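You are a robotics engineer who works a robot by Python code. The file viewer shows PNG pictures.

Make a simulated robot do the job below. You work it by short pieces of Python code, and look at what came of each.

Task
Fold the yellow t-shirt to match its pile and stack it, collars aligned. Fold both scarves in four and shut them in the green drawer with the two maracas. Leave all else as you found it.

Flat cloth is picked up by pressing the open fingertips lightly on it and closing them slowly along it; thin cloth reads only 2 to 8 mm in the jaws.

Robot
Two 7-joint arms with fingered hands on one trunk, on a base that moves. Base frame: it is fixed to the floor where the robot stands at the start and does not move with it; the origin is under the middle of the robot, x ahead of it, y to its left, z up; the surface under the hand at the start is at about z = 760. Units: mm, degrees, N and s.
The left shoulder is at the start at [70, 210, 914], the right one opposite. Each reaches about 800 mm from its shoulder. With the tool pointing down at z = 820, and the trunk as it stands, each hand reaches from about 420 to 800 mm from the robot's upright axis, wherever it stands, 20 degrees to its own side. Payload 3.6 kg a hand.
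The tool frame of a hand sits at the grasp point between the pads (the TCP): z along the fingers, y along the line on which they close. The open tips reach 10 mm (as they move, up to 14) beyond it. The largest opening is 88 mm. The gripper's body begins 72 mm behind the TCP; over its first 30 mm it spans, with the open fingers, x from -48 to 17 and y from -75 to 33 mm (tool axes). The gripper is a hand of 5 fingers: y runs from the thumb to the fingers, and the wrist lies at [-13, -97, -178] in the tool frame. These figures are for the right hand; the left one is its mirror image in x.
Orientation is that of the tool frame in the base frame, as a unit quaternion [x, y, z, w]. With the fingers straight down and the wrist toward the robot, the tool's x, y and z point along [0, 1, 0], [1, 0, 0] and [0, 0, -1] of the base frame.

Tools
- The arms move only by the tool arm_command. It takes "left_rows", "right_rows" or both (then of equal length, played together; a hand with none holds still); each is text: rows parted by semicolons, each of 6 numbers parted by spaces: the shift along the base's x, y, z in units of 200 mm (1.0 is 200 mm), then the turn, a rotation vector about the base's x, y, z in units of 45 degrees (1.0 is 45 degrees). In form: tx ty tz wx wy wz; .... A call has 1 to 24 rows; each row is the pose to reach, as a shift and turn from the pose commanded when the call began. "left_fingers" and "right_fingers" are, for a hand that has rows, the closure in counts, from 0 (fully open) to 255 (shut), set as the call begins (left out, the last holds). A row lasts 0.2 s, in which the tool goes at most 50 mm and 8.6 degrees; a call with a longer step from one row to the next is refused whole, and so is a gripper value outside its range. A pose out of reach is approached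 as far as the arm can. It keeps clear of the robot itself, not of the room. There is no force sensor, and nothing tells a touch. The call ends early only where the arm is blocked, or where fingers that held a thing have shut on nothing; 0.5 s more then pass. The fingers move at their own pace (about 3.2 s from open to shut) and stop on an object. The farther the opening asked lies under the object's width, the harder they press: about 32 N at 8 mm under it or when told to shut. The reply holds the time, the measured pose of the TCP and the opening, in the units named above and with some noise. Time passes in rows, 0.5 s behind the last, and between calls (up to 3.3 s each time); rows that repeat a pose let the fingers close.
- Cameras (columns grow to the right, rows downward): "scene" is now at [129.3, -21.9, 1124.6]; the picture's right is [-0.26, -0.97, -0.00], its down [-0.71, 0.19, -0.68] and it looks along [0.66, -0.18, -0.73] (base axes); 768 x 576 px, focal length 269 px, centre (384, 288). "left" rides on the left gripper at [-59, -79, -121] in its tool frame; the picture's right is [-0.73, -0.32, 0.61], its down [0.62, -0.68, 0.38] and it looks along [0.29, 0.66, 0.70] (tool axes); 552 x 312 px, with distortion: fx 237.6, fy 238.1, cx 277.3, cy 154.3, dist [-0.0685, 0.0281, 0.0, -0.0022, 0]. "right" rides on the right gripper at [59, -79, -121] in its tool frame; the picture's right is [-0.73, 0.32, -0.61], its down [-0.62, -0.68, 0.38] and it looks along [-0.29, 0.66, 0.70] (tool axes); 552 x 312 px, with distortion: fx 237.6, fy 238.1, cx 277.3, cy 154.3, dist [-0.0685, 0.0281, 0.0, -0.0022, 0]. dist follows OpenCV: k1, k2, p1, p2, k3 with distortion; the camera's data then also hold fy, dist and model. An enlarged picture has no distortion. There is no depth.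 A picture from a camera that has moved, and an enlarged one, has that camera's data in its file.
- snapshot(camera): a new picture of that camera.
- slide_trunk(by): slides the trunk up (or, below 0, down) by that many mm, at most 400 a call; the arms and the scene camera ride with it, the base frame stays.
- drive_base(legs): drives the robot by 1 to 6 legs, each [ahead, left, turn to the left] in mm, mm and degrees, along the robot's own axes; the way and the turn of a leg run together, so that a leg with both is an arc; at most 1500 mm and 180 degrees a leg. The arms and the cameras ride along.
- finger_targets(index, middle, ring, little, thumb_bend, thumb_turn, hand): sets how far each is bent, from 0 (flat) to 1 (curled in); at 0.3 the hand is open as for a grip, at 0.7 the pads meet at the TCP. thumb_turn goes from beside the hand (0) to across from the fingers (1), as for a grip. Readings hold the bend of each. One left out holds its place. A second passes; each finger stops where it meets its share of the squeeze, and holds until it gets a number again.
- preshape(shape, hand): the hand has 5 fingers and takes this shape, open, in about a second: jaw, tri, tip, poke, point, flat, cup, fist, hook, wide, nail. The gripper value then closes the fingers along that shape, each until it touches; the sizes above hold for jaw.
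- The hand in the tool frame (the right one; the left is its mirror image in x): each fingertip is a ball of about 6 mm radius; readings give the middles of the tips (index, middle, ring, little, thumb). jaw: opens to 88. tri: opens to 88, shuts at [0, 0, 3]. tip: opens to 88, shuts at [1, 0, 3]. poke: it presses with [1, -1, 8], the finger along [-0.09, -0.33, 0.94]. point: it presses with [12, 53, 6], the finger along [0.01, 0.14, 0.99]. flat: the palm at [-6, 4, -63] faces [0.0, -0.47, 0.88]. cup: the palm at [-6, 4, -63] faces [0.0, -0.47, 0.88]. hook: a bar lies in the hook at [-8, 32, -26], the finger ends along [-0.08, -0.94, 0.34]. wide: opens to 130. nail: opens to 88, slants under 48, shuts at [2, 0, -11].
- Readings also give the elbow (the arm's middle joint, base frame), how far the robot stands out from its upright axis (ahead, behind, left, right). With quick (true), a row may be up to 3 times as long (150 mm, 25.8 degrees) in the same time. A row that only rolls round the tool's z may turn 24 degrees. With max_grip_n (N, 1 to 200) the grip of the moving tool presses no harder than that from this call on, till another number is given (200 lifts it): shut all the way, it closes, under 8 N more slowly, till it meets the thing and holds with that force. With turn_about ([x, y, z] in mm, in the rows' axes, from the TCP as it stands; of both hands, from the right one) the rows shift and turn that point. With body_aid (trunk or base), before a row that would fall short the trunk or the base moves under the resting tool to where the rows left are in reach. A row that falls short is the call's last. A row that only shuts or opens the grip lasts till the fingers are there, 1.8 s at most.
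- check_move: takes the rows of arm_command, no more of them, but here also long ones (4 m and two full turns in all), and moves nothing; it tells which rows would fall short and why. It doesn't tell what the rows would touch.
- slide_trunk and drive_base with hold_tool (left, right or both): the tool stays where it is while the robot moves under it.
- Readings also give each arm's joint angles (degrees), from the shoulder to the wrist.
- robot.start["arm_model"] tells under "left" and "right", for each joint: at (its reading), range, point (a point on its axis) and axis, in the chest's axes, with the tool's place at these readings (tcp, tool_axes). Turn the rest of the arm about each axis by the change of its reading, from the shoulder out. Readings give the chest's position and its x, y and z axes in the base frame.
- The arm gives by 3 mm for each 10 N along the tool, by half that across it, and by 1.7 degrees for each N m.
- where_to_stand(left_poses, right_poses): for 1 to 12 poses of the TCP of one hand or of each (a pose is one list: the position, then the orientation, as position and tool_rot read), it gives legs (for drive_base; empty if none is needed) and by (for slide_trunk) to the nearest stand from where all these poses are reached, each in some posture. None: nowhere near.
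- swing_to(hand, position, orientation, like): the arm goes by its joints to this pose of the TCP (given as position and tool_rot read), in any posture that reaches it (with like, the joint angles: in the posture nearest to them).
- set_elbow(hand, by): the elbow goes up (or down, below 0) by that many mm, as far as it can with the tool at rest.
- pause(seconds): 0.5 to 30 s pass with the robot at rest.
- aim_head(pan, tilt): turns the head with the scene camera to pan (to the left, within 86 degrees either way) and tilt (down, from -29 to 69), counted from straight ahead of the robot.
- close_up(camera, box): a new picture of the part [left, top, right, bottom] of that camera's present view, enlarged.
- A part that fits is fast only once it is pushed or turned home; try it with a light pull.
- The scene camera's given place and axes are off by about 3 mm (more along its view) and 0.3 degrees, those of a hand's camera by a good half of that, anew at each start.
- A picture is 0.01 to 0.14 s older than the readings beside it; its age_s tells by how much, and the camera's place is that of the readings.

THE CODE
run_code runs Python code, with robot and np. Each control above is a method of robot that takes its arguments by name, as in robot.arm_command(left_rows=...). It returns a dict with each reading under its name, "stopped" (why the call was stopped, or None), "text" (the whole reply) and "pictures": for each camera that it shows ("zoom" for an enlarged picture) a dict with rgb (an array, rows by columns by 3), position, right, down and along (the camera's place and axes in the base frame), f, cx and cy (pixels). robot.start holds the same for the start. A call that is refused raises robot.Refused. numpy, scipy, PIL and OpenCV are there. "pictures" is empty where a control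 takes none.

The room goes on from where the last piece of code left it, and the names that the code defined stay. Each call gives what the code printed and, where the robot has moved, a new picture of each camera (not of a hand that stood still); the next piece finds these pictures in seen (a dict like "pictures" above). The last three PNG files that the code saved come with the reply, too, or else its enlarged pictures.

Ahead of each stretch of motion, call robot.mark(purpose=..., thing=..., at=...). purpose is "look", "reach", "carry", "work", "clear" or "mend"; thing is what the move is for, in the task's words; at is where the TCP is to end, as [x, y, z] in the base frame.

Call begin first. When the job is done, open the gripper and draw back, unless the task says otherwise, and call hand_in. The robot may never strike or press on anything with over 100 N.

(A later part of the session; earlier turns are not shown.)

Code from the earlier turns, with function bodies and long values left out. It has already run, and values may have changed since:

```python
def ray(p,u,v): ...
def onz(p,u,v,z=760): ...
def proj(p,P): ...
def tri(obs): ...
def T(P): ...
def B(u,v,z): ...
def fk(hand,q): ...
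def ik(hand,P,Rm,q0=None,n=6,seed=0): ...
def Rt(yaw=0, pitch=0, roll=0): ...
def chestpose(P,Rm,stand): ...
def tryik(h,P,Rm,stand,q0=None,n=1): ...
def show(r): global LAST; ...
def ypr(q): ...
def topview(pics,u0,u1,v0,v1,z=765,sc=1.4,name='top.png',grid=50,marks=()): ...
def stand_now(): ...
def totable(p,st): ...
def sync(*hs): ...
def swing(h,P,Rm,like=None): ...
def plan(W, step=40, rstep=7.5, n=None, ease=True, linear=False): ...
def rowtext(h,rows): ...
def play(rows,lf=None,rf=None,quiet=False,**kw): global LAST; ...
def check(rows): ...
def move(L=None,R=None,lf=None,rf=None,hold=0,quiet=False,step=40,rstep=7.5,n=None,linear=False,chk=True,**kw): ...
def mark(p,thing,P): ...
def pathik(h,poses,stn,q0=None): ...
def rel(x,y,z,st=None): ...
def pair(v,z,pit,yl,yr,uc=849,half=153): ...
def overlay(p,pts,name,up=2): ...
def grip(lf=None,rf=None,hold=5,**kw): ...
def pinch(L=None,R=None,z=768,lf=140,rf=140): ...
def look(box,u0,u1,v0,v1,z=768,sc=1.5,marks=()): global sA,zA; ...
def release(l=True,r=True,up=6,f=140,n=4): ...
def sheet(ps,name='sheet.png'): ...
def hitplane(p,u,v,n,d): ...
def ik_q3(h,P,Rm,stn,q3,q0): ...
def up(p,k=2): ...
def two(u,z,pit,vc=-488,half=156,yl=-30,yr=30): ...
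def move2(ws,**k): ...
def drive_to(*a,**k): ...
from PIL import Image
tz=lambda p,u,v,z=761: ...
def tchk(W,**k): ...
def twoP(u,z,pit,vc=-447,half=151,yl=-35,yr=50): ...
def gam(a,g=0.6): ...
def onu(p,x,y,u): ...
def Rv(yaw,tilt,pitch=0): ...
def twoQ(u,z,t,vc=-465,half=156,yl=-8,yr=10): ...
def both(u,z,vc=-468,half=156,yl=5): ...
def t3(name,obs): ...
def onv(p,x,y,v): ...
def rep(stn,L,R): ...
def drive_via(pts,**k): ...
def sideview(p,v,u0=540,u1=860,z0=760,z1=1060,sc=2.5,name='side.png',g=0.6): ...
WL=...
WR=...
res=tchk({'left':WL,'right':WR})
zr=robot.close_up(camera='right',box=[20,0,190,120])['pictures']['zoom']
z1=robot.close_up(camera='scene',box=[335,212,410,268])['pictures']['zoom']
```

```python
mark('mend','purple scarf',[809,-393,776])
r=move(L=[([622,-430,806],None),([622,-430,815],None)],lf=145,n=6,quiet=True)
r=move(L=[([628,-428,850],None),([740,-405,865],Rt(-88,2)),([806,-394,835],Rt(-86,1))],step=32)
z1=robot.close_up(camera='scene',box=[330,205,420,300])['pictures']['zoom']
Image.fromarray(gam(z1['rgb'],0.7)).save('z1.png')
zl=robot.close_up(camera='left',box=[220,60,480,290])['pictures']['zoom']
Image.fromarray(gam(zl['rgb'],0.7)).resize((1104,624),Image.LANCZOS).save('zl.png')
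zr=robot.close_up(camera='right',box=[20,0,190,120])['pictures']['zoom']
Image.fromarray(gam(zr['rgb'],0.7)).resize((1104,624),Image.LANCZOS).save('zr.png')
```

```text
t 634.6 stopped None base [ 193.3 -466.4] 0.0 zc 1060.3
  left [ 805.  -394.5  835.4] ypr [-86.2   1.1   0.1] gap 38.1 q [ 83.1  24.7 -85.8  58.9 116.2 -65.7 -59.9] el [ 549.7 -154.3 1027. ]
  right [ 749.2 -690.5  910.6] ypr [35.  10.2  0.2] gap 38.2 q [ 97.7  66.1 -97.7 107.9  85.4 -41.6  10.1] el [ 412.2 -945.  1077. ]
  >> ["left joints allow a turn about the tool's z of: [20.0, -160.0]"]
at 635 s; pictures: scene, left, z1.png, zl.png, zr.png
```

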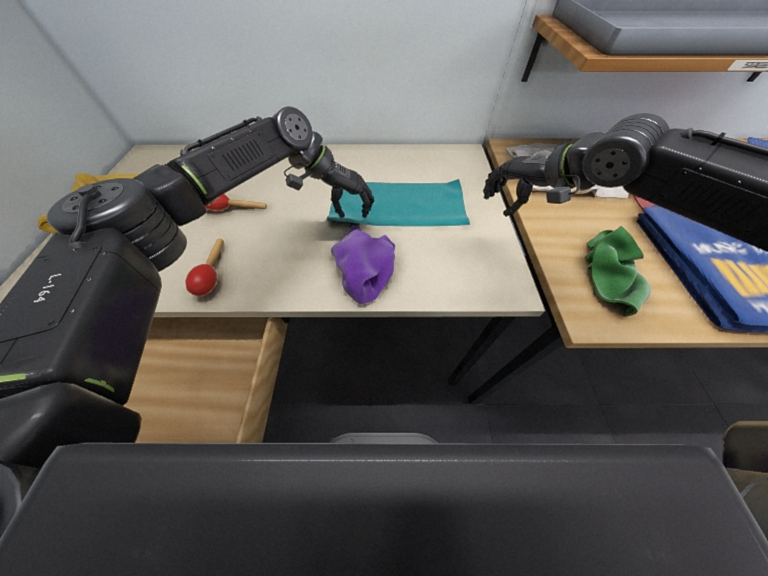

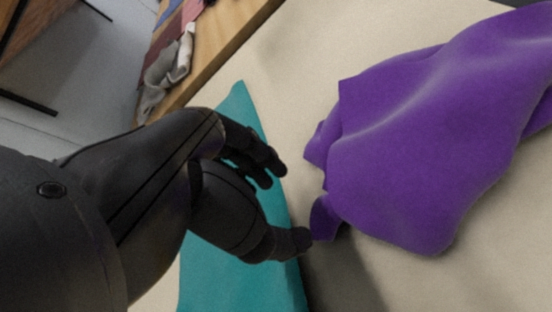

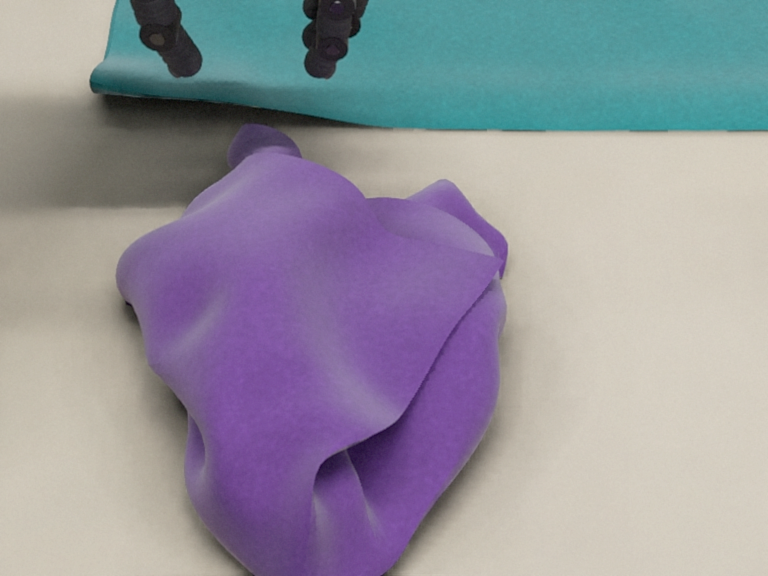

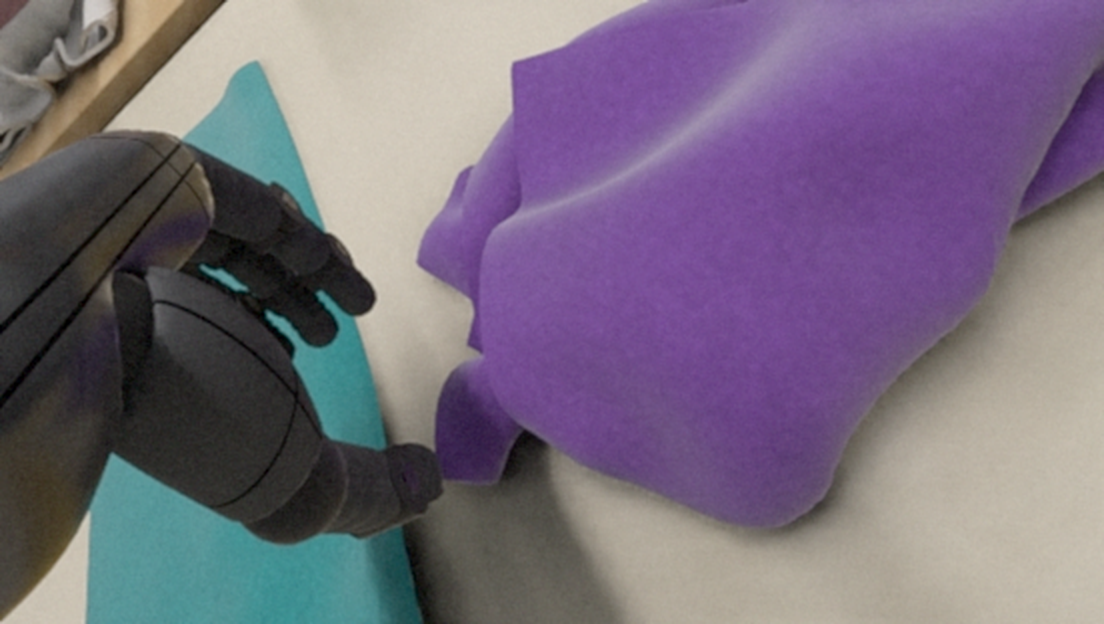

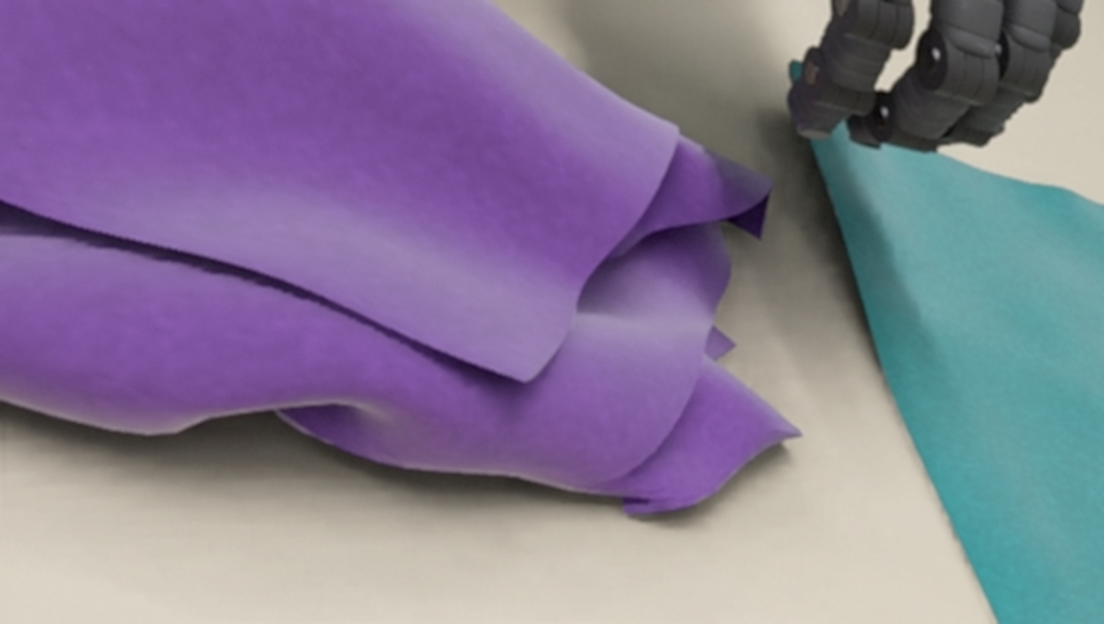

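```python
t3('tube tip',[(zl,498/2,483/2),(zr,761/2,238/2)])
t3('tube top',[(z1,248,125),(zr,772/2,181/2),(zl,440/2,478/2)])
t3('outer edge',[(z1,258,153),(zr,678/2,128/2)])
t3('outer edge2',[(z1,310,160),(zr,650/2,205/2)])
```

```text
tube tip [ 817.8 -383.6  761.2] [5. 5.]
tube top [ 820.5 -385.4  784.8] [3.5 2.1 2. ]
outer edge [ 787.7 -395.7  801.6] [2. 2.]
outer edge2 [ 779.4 -417.8  798.7] [7.4 7.4]
at 635 s; pictures: none, as the robot has not moved
```

```python
r=move(L=[([806,-393,774],None)],step=16,quiet=True)
r=grip(255,None,hold=1,max_grip_n=15)
print(r['left_fingertips'])
mark('work','purple scarf',[780,-300,900])
r=move(L=[([810,-390,800],None),([805,-350,860],Rt(-80,6)),([785,-300,905],Rt(-70,12))],step=24)
look(None,570,900,-700,-200,z=765,sc=1.8)
```

```text
t 638.5 stopped None base [ 193.3 -466.4] 0.0 zc 1060.3
  left [ 805.5 -393.3  774.2] ypr [-86.1   1.    0.2] gap 0.0 q [ 76.6  22.8 -85.   54.8 114.1 -62.4 -64.9] el [ 547.9 -163.   995. ]
  right [ 749.2 -690.5  910.4] ypr [35.  10.1  0.2] gap 38.2 q [ 97.7  66.  -97.7 107.8  85.4 -41.6  10.1] el [ 412.2 -945.  1077. ]
  >> ["left joints allow a turn about the tool's z of: [20.0, -40.0]"]
[[-5.6, 1.2, 2.8], [5.7, 0.7, 4.4], [24.5, -1.4, -0.2], [35.8, -0.1, -11.1], [-0.2, -7.2, 3.8]]
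t 641.5 stopped None base [ 193.3 -466.4] 0.0 zc 1059.3
  left [ 784.  -300.4  905.3] ypr [-70.3  12.    0.2] gap 0.0 q [ 84.   48.5 -80.4  80.6 119.1 -57.4 -47.8] el [ 484.9  -45.5 1041. ]
  right [ 749.1 -690.   910.6] ypr [35.  10.1  0.2] gap 38.2 q [ 97.8  66.  -97.6 107.7  85.6 -41.7  10. ] el [ 413.2 -944.7 1076. ]
  >> ["left joints allow a turn about the tool's z of: [30.0, -170.0]"]
at 643 s; pictures: scene, left, top.png, z.png
```

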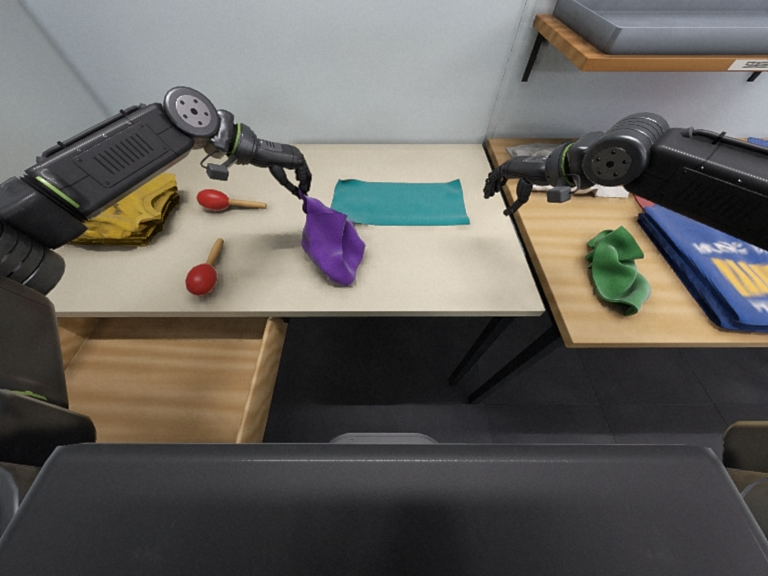

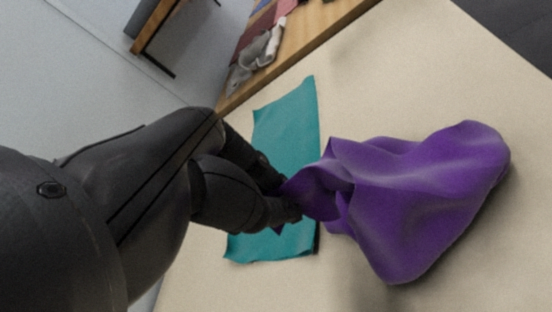

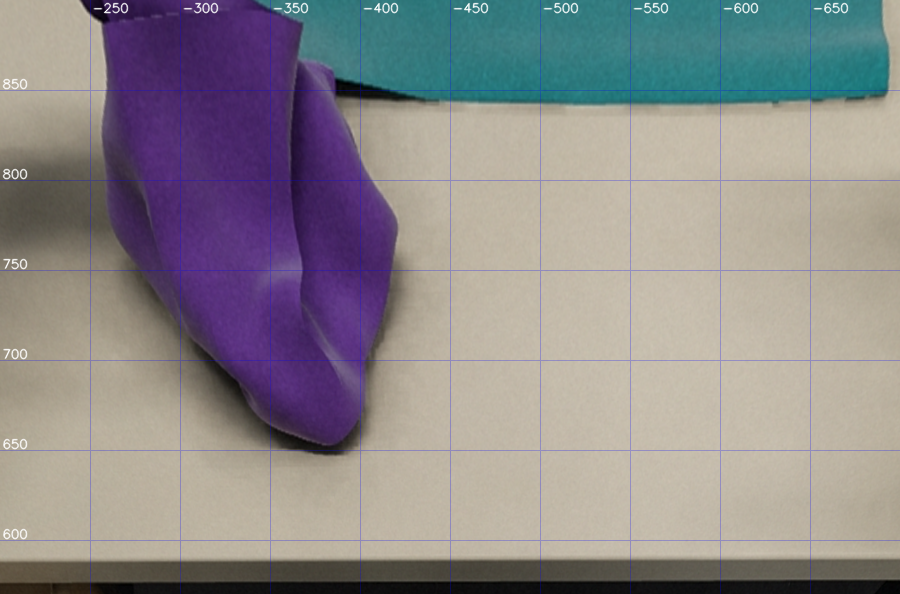

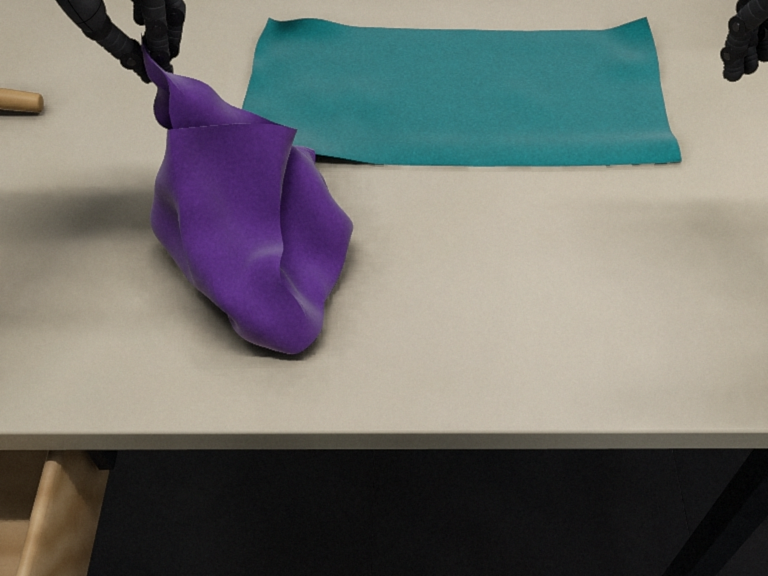

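```python
mark('work','purple scarf',[720,-400,1265])
WL=[([750,-330,1020],Rt(-58,26)),([725,-380,1160],Rt(-45,42)),([720,-400,1265],Rt(-38,55))]
res=tchk({'left':WL});print(res)
if 'every row' in res[0]:
    r=move(L=WL,step=40,hold=3)
    z1=robot.close_up(camera='scene',box=[270,0,470,290])['pictures']['zoom']
    Image.fromarray(gam(z1['rgb'],0.7)).save('z1.png')
    zr=robot.snapshot(camera='right')['pictures']['right']
    Image.fromarray(gam(zr['rgb'],0.7)).resize((1104,624),Image.LANCZOS).save('zr.png')
```

```text
['every row is in reach']
t 646.2 stopped None base [ 193.3 -466.4] 0.0 zc 1058.2
  left [ 719.5 -400.5 1265.2] ypr [-38.   55.    0.1] gap 0.0 q [115.   51.6 -74.9 112.4  61.3 -37.7  50.9] el [ 450.4  -33.1 1155. ]
  right [ 749.2 -690.1  910.5] ypr [35.  10.1  0.2] gap 38.2 q [ 97.8  65.9 -97.6 107.7  85.7 -41.8   9.9] el [ 413.2 -944.7 1075. ]
  >> ["left joints allow a turn about the tool's z of: [10.0, -150.0]"]
at 648 s; pictures: scene, left, z1.png, zr.png
```

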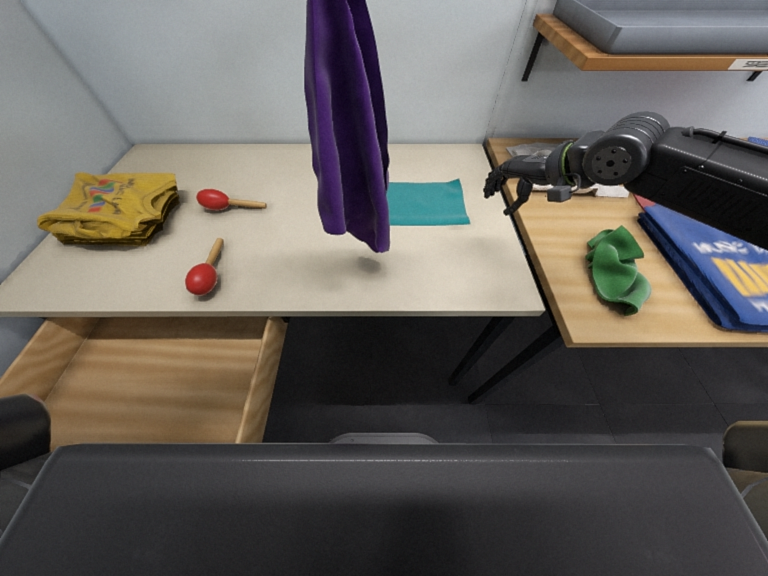

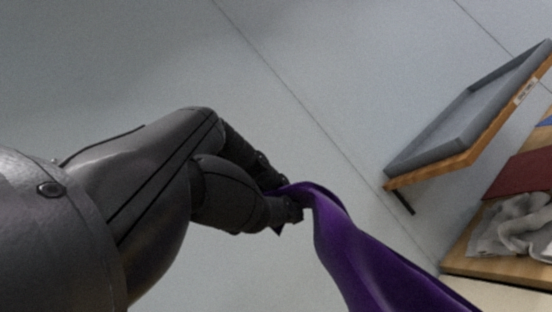

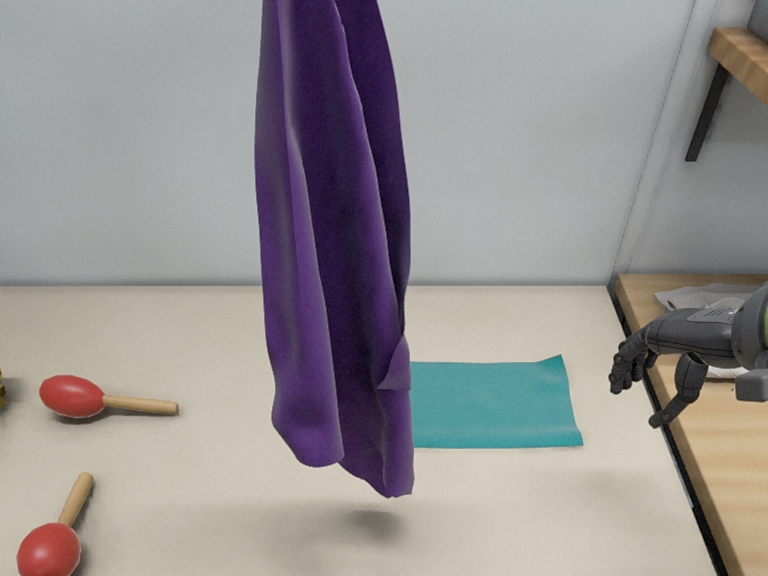

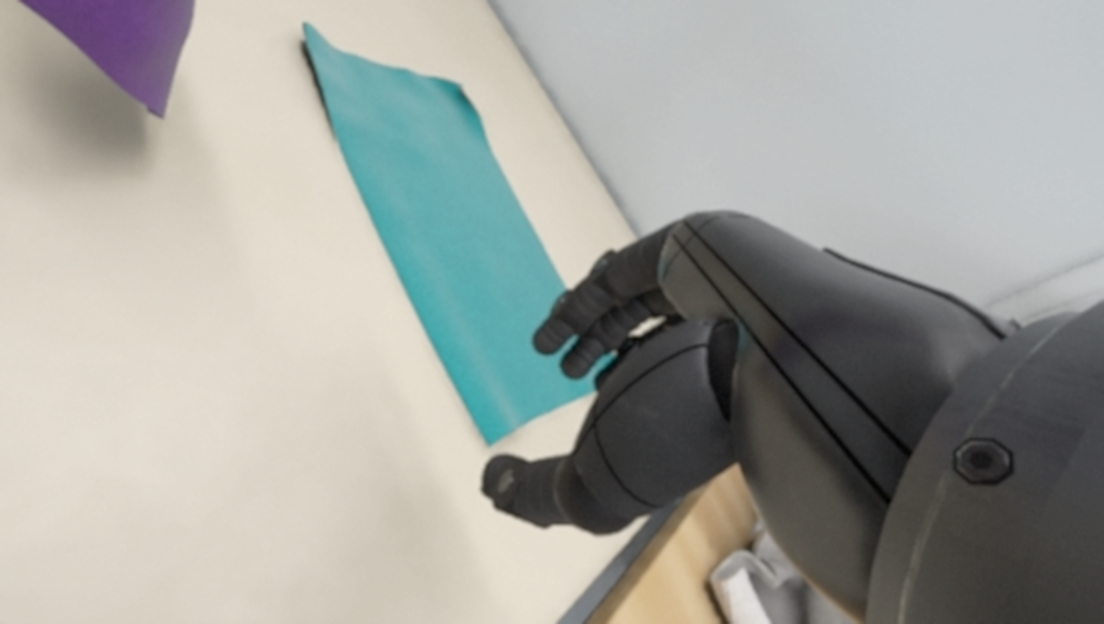

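```python
mark('reach','purple scarf',[680,-590,925])
r=move(R=[([680,-590,925],Rt(70,48))],step=30)
z1=robot.close_up(camera='scene',box=[345,140,425,260])['pictures']['zoom']
Image.fromarray(gam(z1['rgb'],0.55)).save('z1.png')
zr=robot.snapshot(camera='right')['pictures']['right']
Image.fromarray(gam(zr['rgb'],0.6)).resize((1104,624),Image.LANCZOS).save('zr.png')
```

```text
t 651.2 stopped None base [ 193.3 -466.4] 0.0 zc 1059.4
  left [ 719.3 -400.4 1265. ] ypr [-38.1  55.    0.2] gap 0.0 q [114.8  51.7 -74.9 112.6  61.  -37.6  51. ] el [ 450.2  -32.1 1155. ]
  right [ 679.6 -590.5  925.1] ypr [70. 48. -0.] gap 38.2 q [ 49.8  66.7 -57.7 111.8 153.3 -29.7 -80.4] el [ 383.2 -948.7  978. ]
  >> ["right joints allow a turn about the tool's z of: [30.0, -130.0]"]
at 651 s; pictures: scene, right, z1.png, zr.png
```

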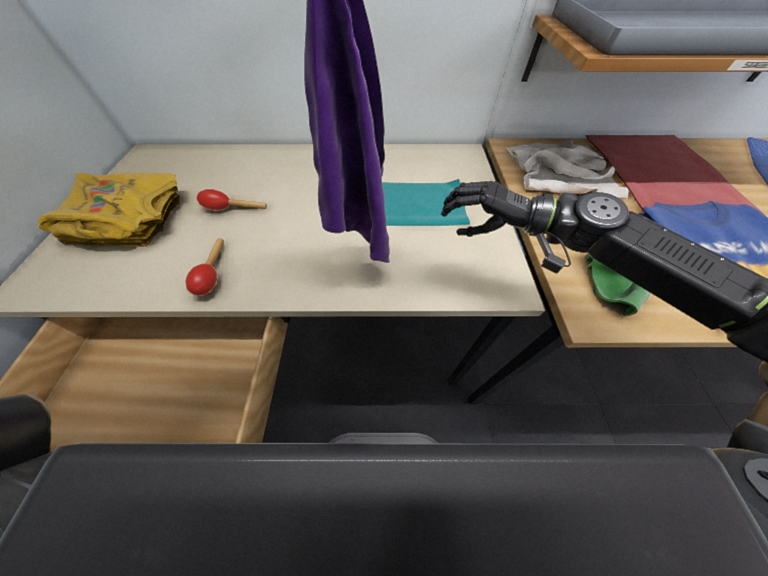

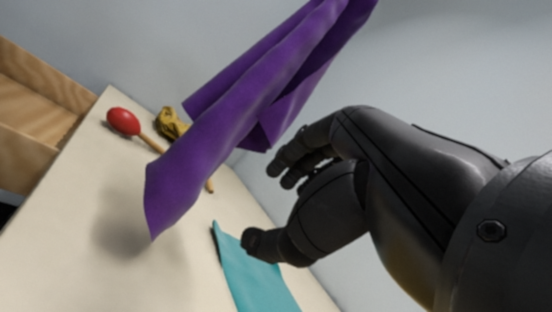

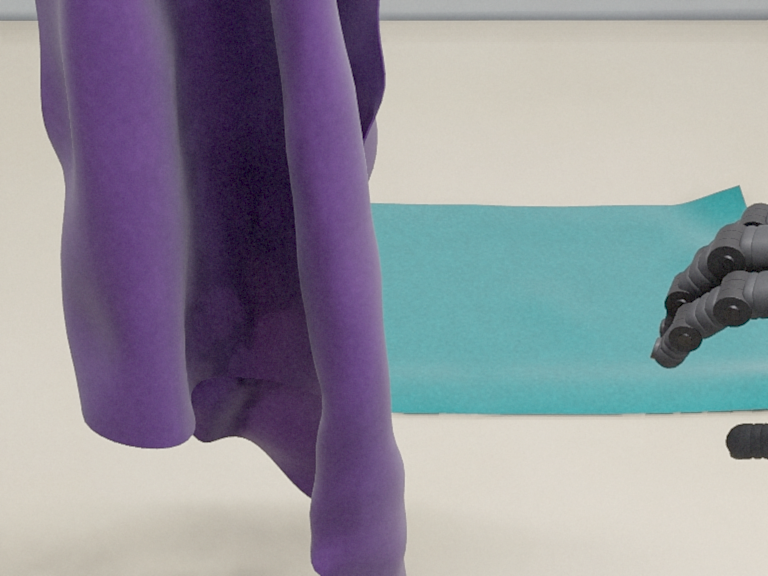

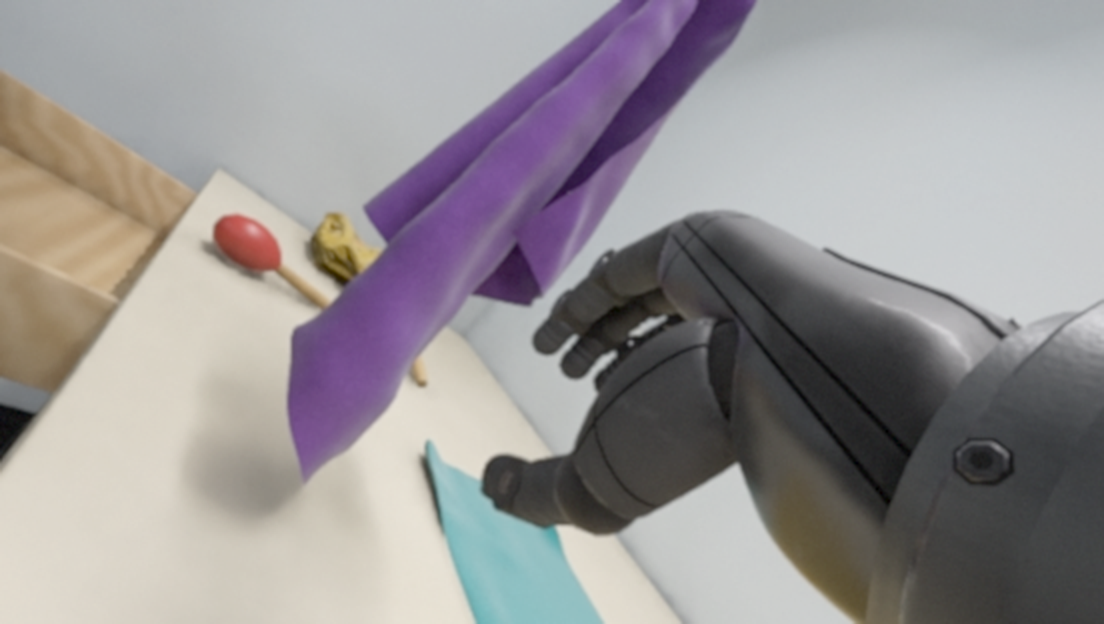

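```python
z1=robot.close_up(camera='scene',box=[290,100,430,280])['pictures']['zoom']
Image.fromarray(gam(z1['rgb'],0.55)).save('z1.png')
zr=robot.close_up(camera='right',box=[130,20,340,250])['pictures']['zoom']
Image.fromarray(gam(zr['rgb'],0.6)).resize((1104,624),Image.LANCZOS).save('zr.png')
zr2=robot.close_up(camera='right',box=[220,70,320,165])['pictures']['zoom']
Image.fromarray(gam(zr2['rgb'],0.5)).resize((1104,624),Image.LANCZOS).save('zr2.png')
```

```text
at 651 s; pictures: z1.png, zr.png, zr2.png
```

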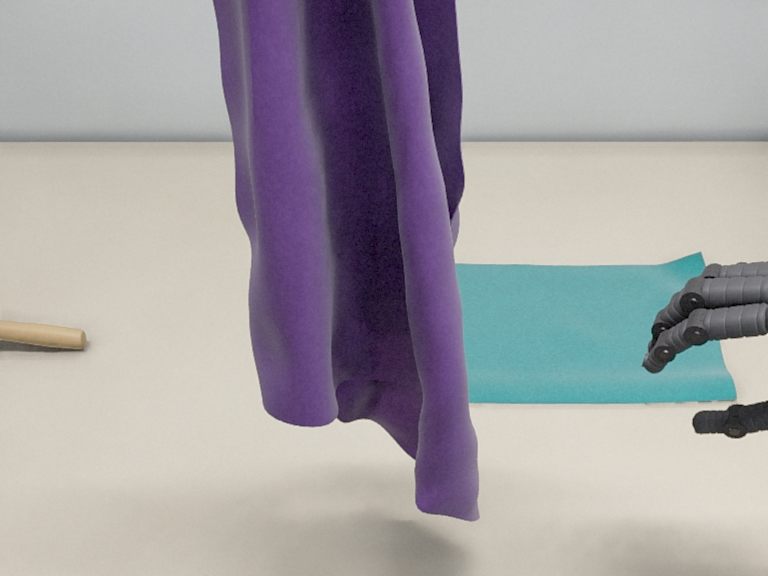

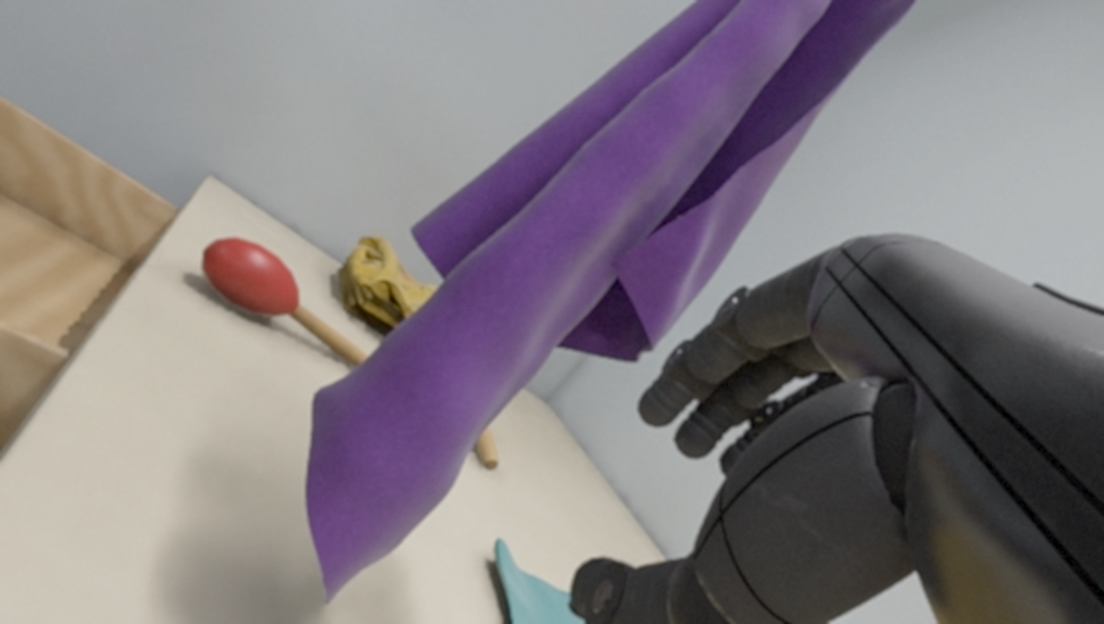

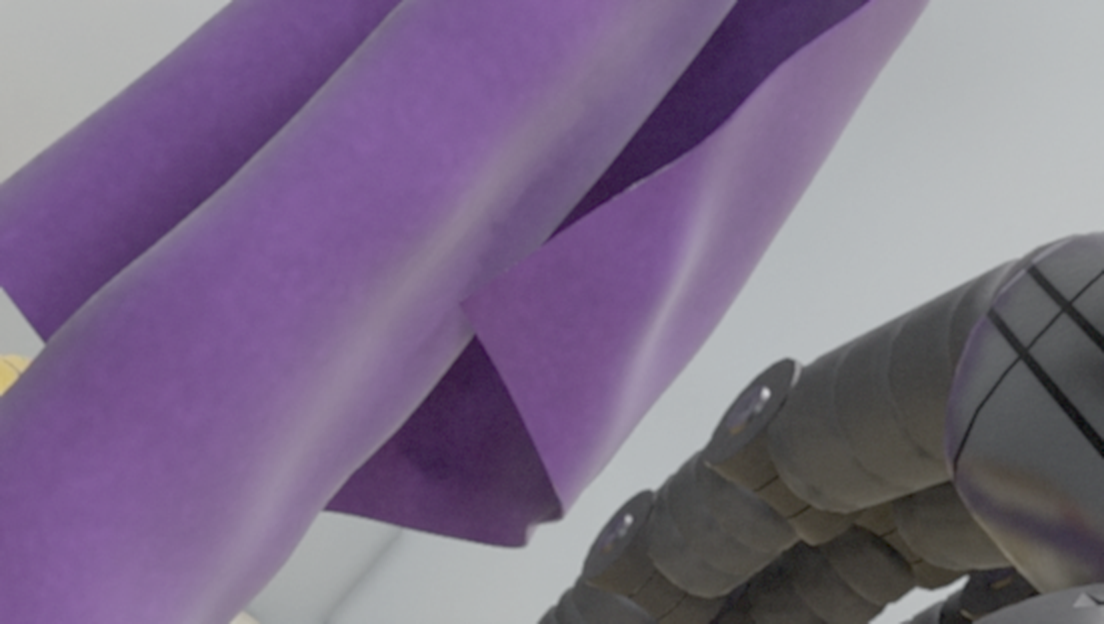

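```python
mark('work','purple scarf',[715,-150,960])
r=move(L=[([715,-390,1225],Rt(-38,52)),([712,-320,1130],Rt(-40,43)),([712,-225,1030],Rt(-42,32)),([712,-150,960],Rt(-44,24))],
       R=[([685,-590,925],Rt(68,44)),([700,-570,925],Rt(62,32)),([720,-530,915],Rt(55,18)),([735,-490,905],Rt(50,8))],step=32)
look(None,570,900,-620,-100,z=765,sc=1.8)
zr=robot.snapshot(camera='right')['pictures']['right']
Image.fromarray(gam(zr['rgb'],0.7)).resize((1104,624),Image.LANCZOS).save('zr.png')
```

```text
t 654.6 stopped None base [ 193.3 -466.4] 0.0 zc 1059.7
  left [ 710.7 -148.7  960.3] ypr [-43.9  24.    0.1] gap 0.0 q [ 90.3  84.5 -85.8 105.4 123.3 -40.  -37.5] el [ 319.    46.3 1062. ]
  right [ 733.7 -488.8  905.7] ypr [50.1  8.  -0.1] gap 38.2 q [ 97.6  38.3 -97.8 105.   78.1 -42.9  23.8] el [ 519.5 -844.3 1090. ]
  >> ["left joints allow a turn about the tool's z of: [60.0, -90.0]", "right joints allow a turn about the tool's z of: [140.0, -80.0]"]
at 656 s; pictures: scene, right, left, top.png, z.png, zr.png
```

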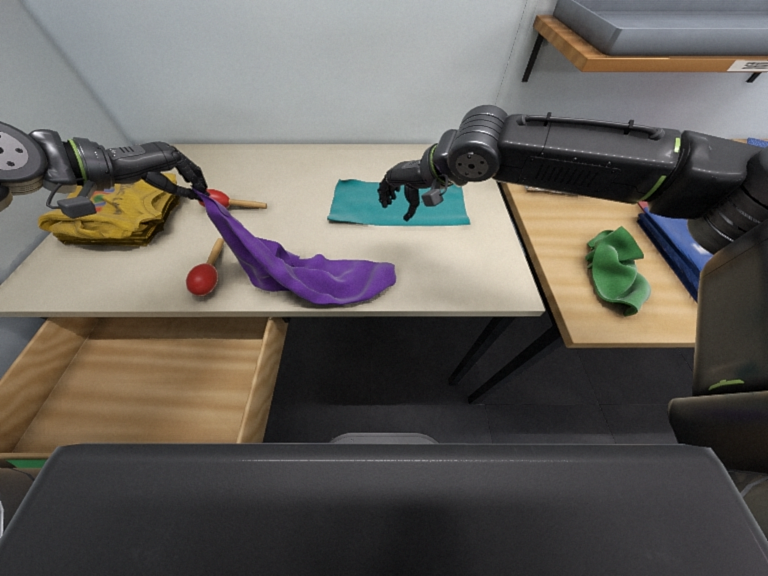

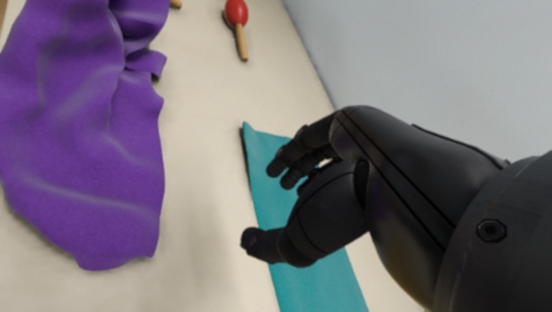

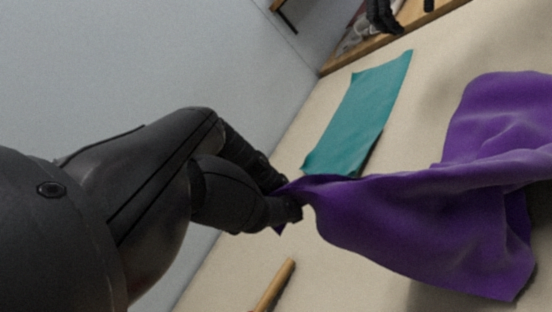

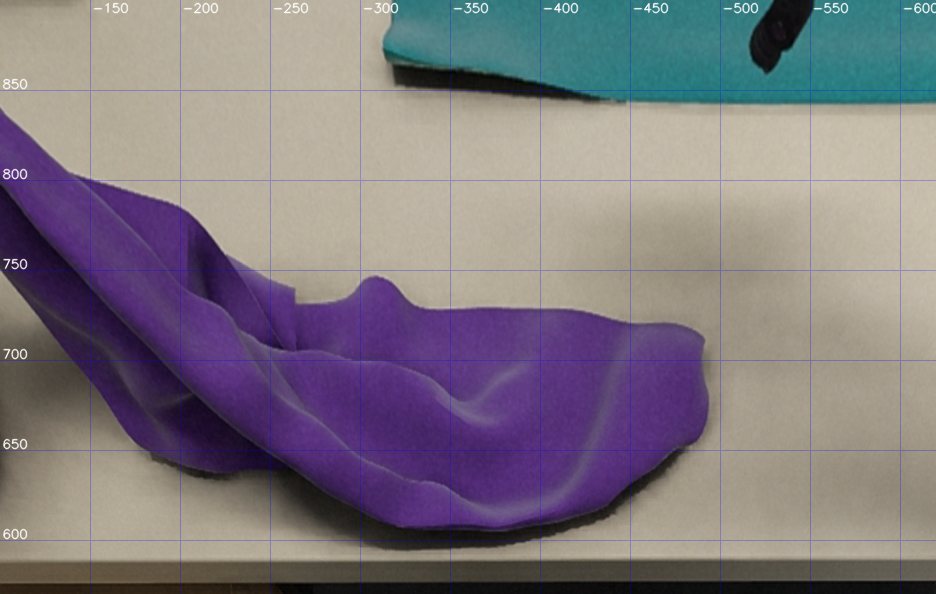

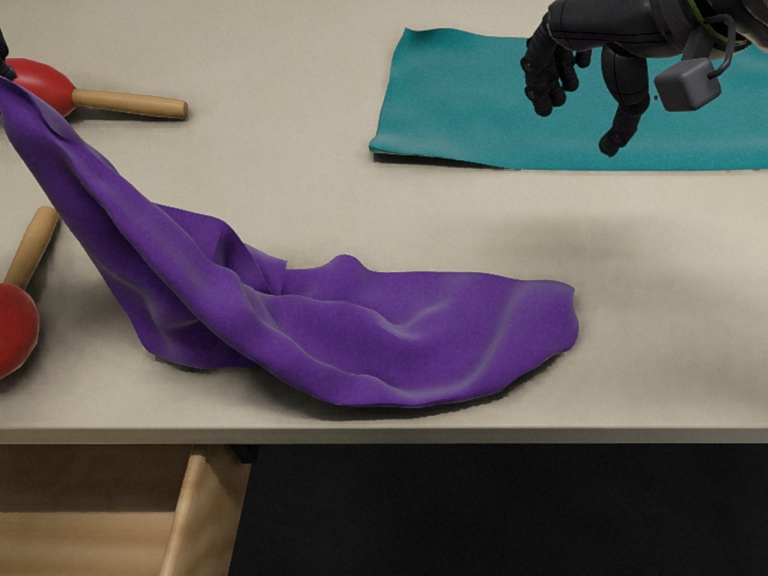

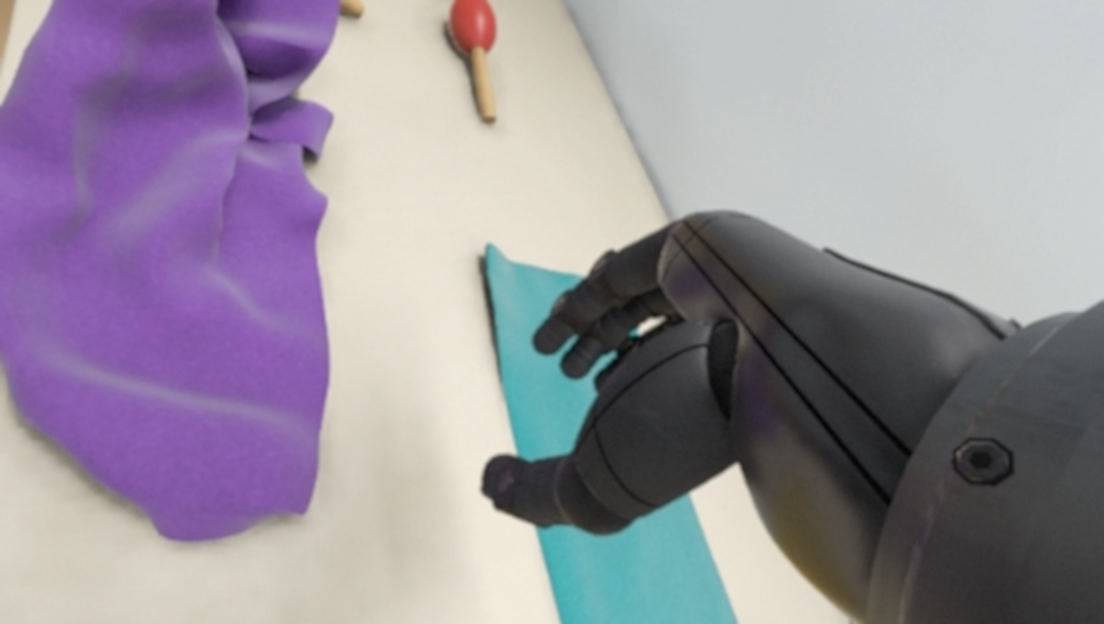

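```python
zr=robot.close_up(camera='right',box=[85,0,205,110])['pictures']['zoom']
Image.fromarray(gam(zr['rgb'],0.6)).resize((1104,624),Image.LANCZOS).save('zr.png')
z1=robot.close_up(camera='scene',box=[245,225,335,295])['pictures']['zoom']
Image.fromarray(gam(z1['rgb'],0.55)).save('z1.png')
zl=robot.close_up(camera='left',box=[380,130,552,312])['pictures']['zoom']
Image.fromarray(gam(zl['rgb'],0.6)).resize((1104,624),Image.LANCZOS).save('zl.png')
```

```text
at 656 s; pictures: zr.png, z1.png, zl.png
```

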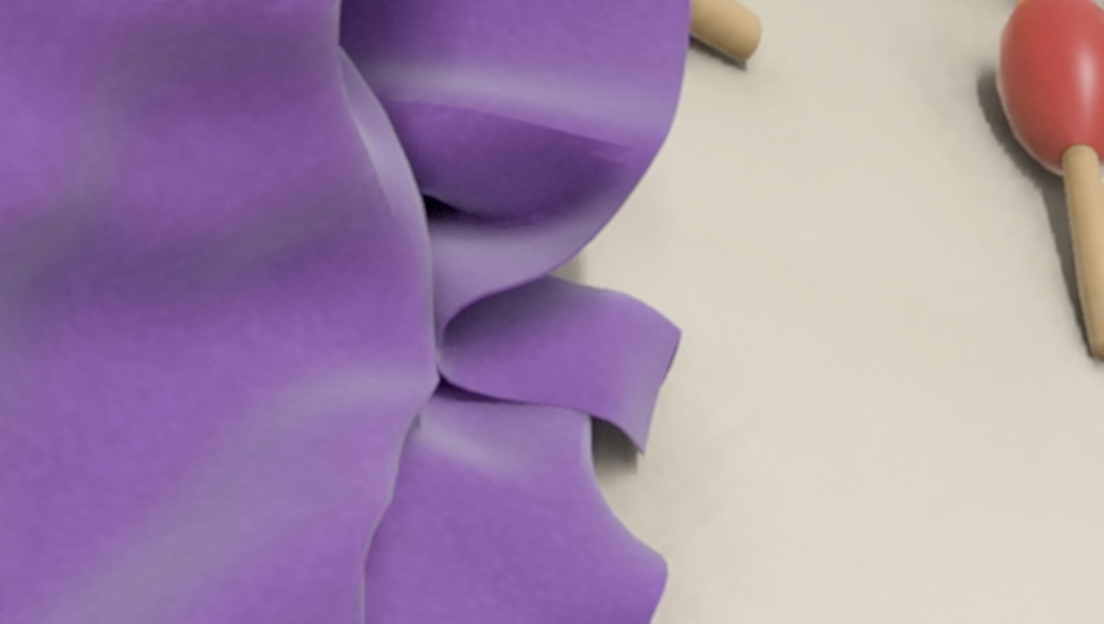

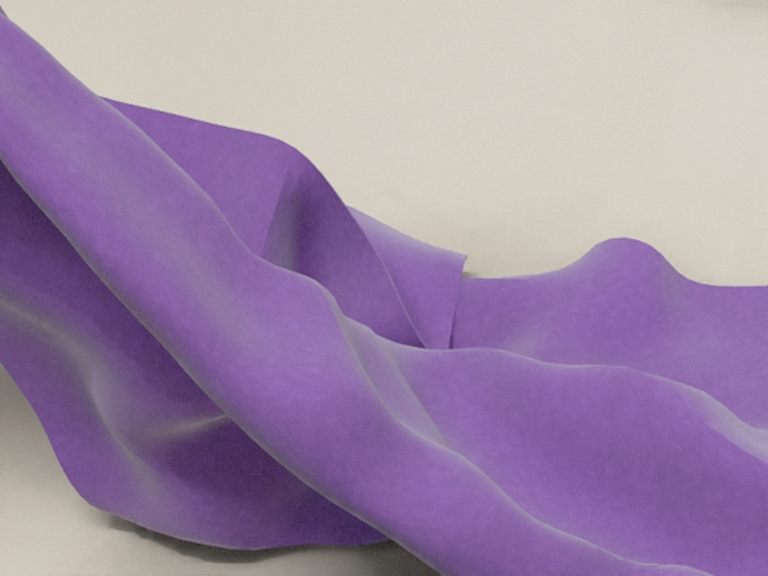

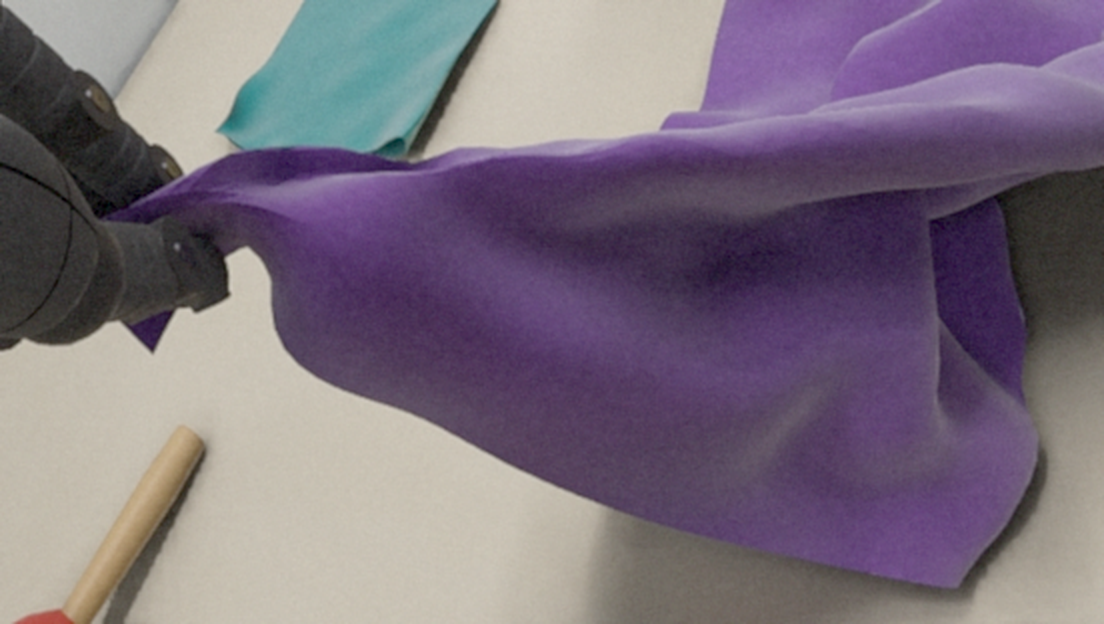

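```python
t3('tab right top',[(z1,466,257),(zr,612/2,420/2)])
t3('tab far bend',[(z1,400,235),(zr,680/2,332/2)])
t3('tab left',[(z1,352,208),(zr,625/2,295/2)])
t3('tab root',[(z1,440,348),(zr,440/2,370/2)])
t3('edge hump',[(z1,625,238),(zr,667/2,570/2)])
t3('upper fold',[(z1,295,150),(zr,670/2,130/2)])
for q in [(643,452),(637,470),(592,420),(595,480),(575,270)]: print(q,tz(zr,q[0]/2,q[1]/2,761))
print(tz(z1,470,278,762))
```

```text
tab right top [ 718.9 -273.6  786. ] [2.1 2.1]
tab far bend [ 728.  -253.   793.7] [4.2 4.2]
tab left [ 720.3 -247.1  801.8] [4.1 4.1]
tab root [ 685.8 -273.   786. ] [3. 3.]
edge hump [ 725.8 -316.8  787.4] [1.2 1.2]
upper fold [ 714.2 -242.3  837.8] [0.9 0.9]
(643, 452) [ 733.5 -256.8  761. ]
(637, 470) [ 731.6 -263.7  761. ]
(592, 420) [ 722. -251.  761.]
(595, 480) [ 721.4 -270.9  761. ]
(575, 270) [ 721.4 -197.7  761. ]
[ 734.  -264.9  762. ]
at 656 s; pictures: none, as the robot has not moved
```

```python
mark('work','purple scarf',[850,-170,1000])
r=move(L=[([790,-155,985],Rt(-40,26)),([850,-170,1000],Rt(-36,28))],step=24,hold=1)
look(None,570,900,-560,-60,z=765,sc=1.8)
zr=robot.close_up(camera='right',box=[0,0,260,200])['pictures']['zoom']
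Image.fromarray(gam(zr['rgb'],0.6)).resize((1104,624),Image.LANCZOS).save('zr.png')
```

```text
t 658.3 stopped None base [ 193.3 -466.4] 0.0 zc 1058.9
  left [ 849.5 -169.5 1000.4] ypr [-36.   28.    0.3] gap 0.0 q [ 94.6  61.4 -86.6  79.3 118.1 -36.9 -30.6] el [ 432.3   -0.7 1075. ]
  right [ 734.1 -489.3  905.9] ypr [50.2  8.  -0.1] gap 38.2 q [ 97.7  38.4 -97.7 105.1  78.2 -43.   23.8] el [ 518.6 -844.6 1090. ]
  >> ["left joints allow a turn about the tool's z of: [50.0, -10.0]"]
at 658 s; pictures: scene, left, top.png, z.png, zr.png
```

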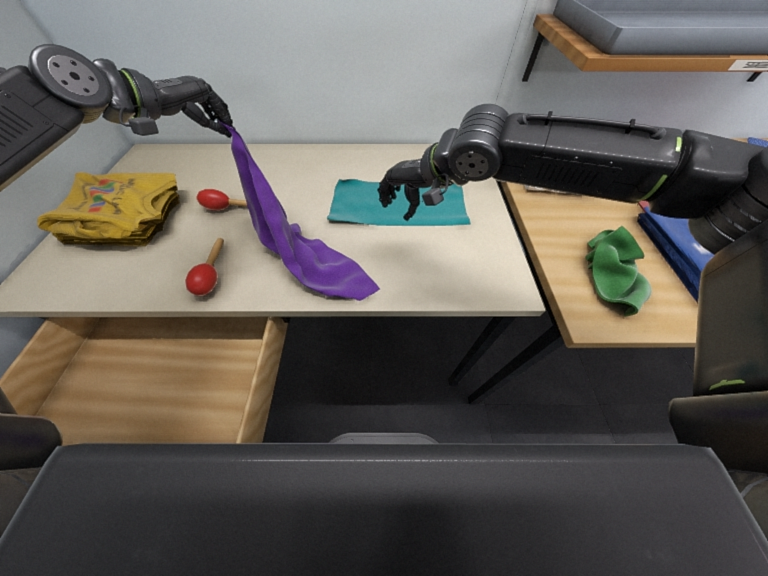

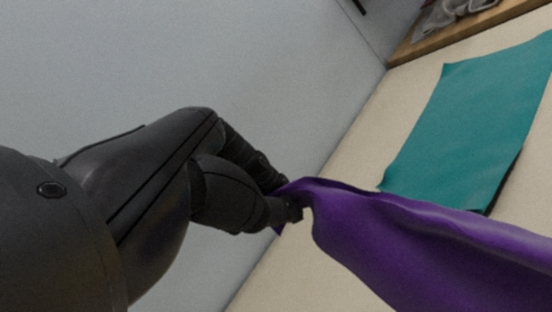

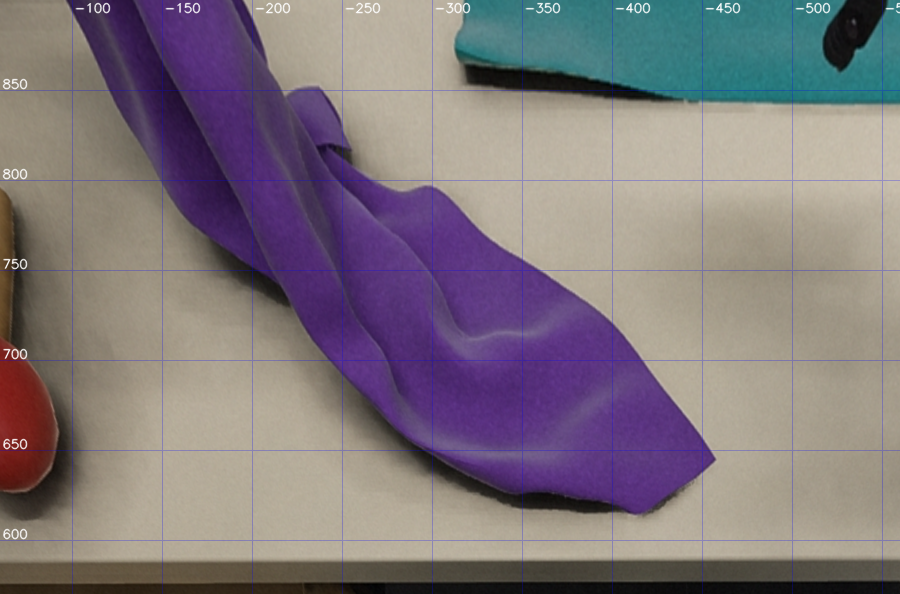

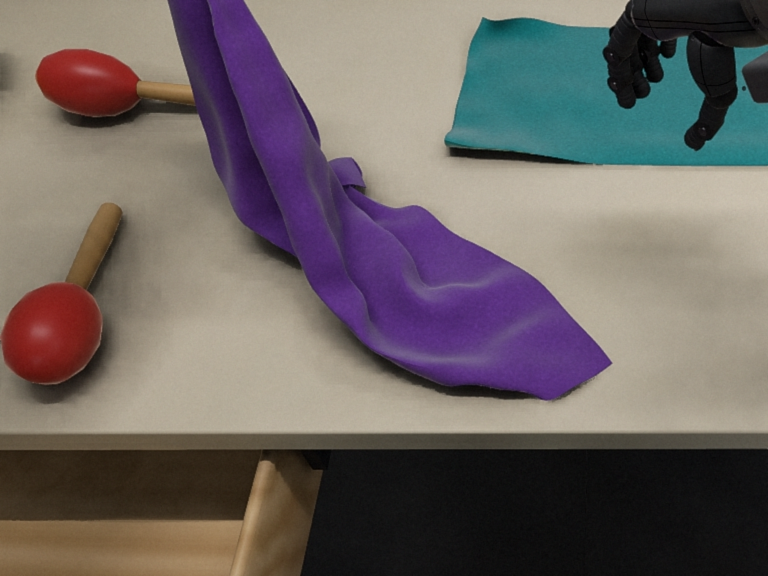

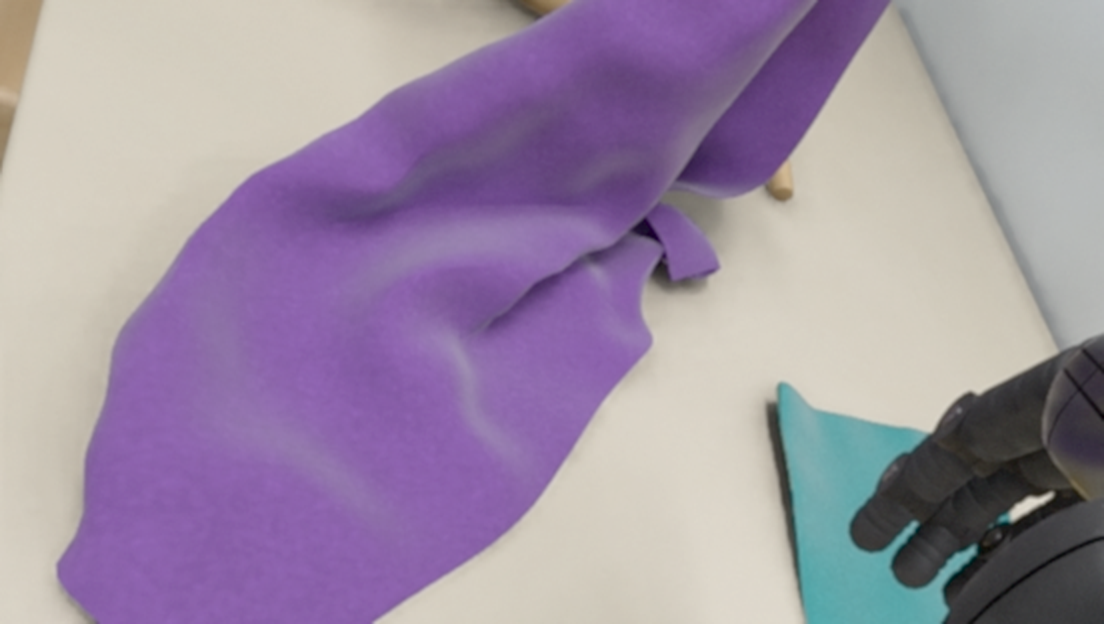

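```python
zr=robot.close_up(camera='right',box=[140,40,220,110])['pictures']['zoom']
Image.fromarray(gam(zr['rgb'],0.6)).resize((1104,624),Image.LANCZOS).save('zr.png')
z1=robot.close_up(camera='scene',box=[270,205,330,255])['pictures']['zoom']
Image.fromarray(gam(z1['rgb'],0.55)).save('z1.png')
```

```text
at 658 s; pictures: zr.png, z1.png
```

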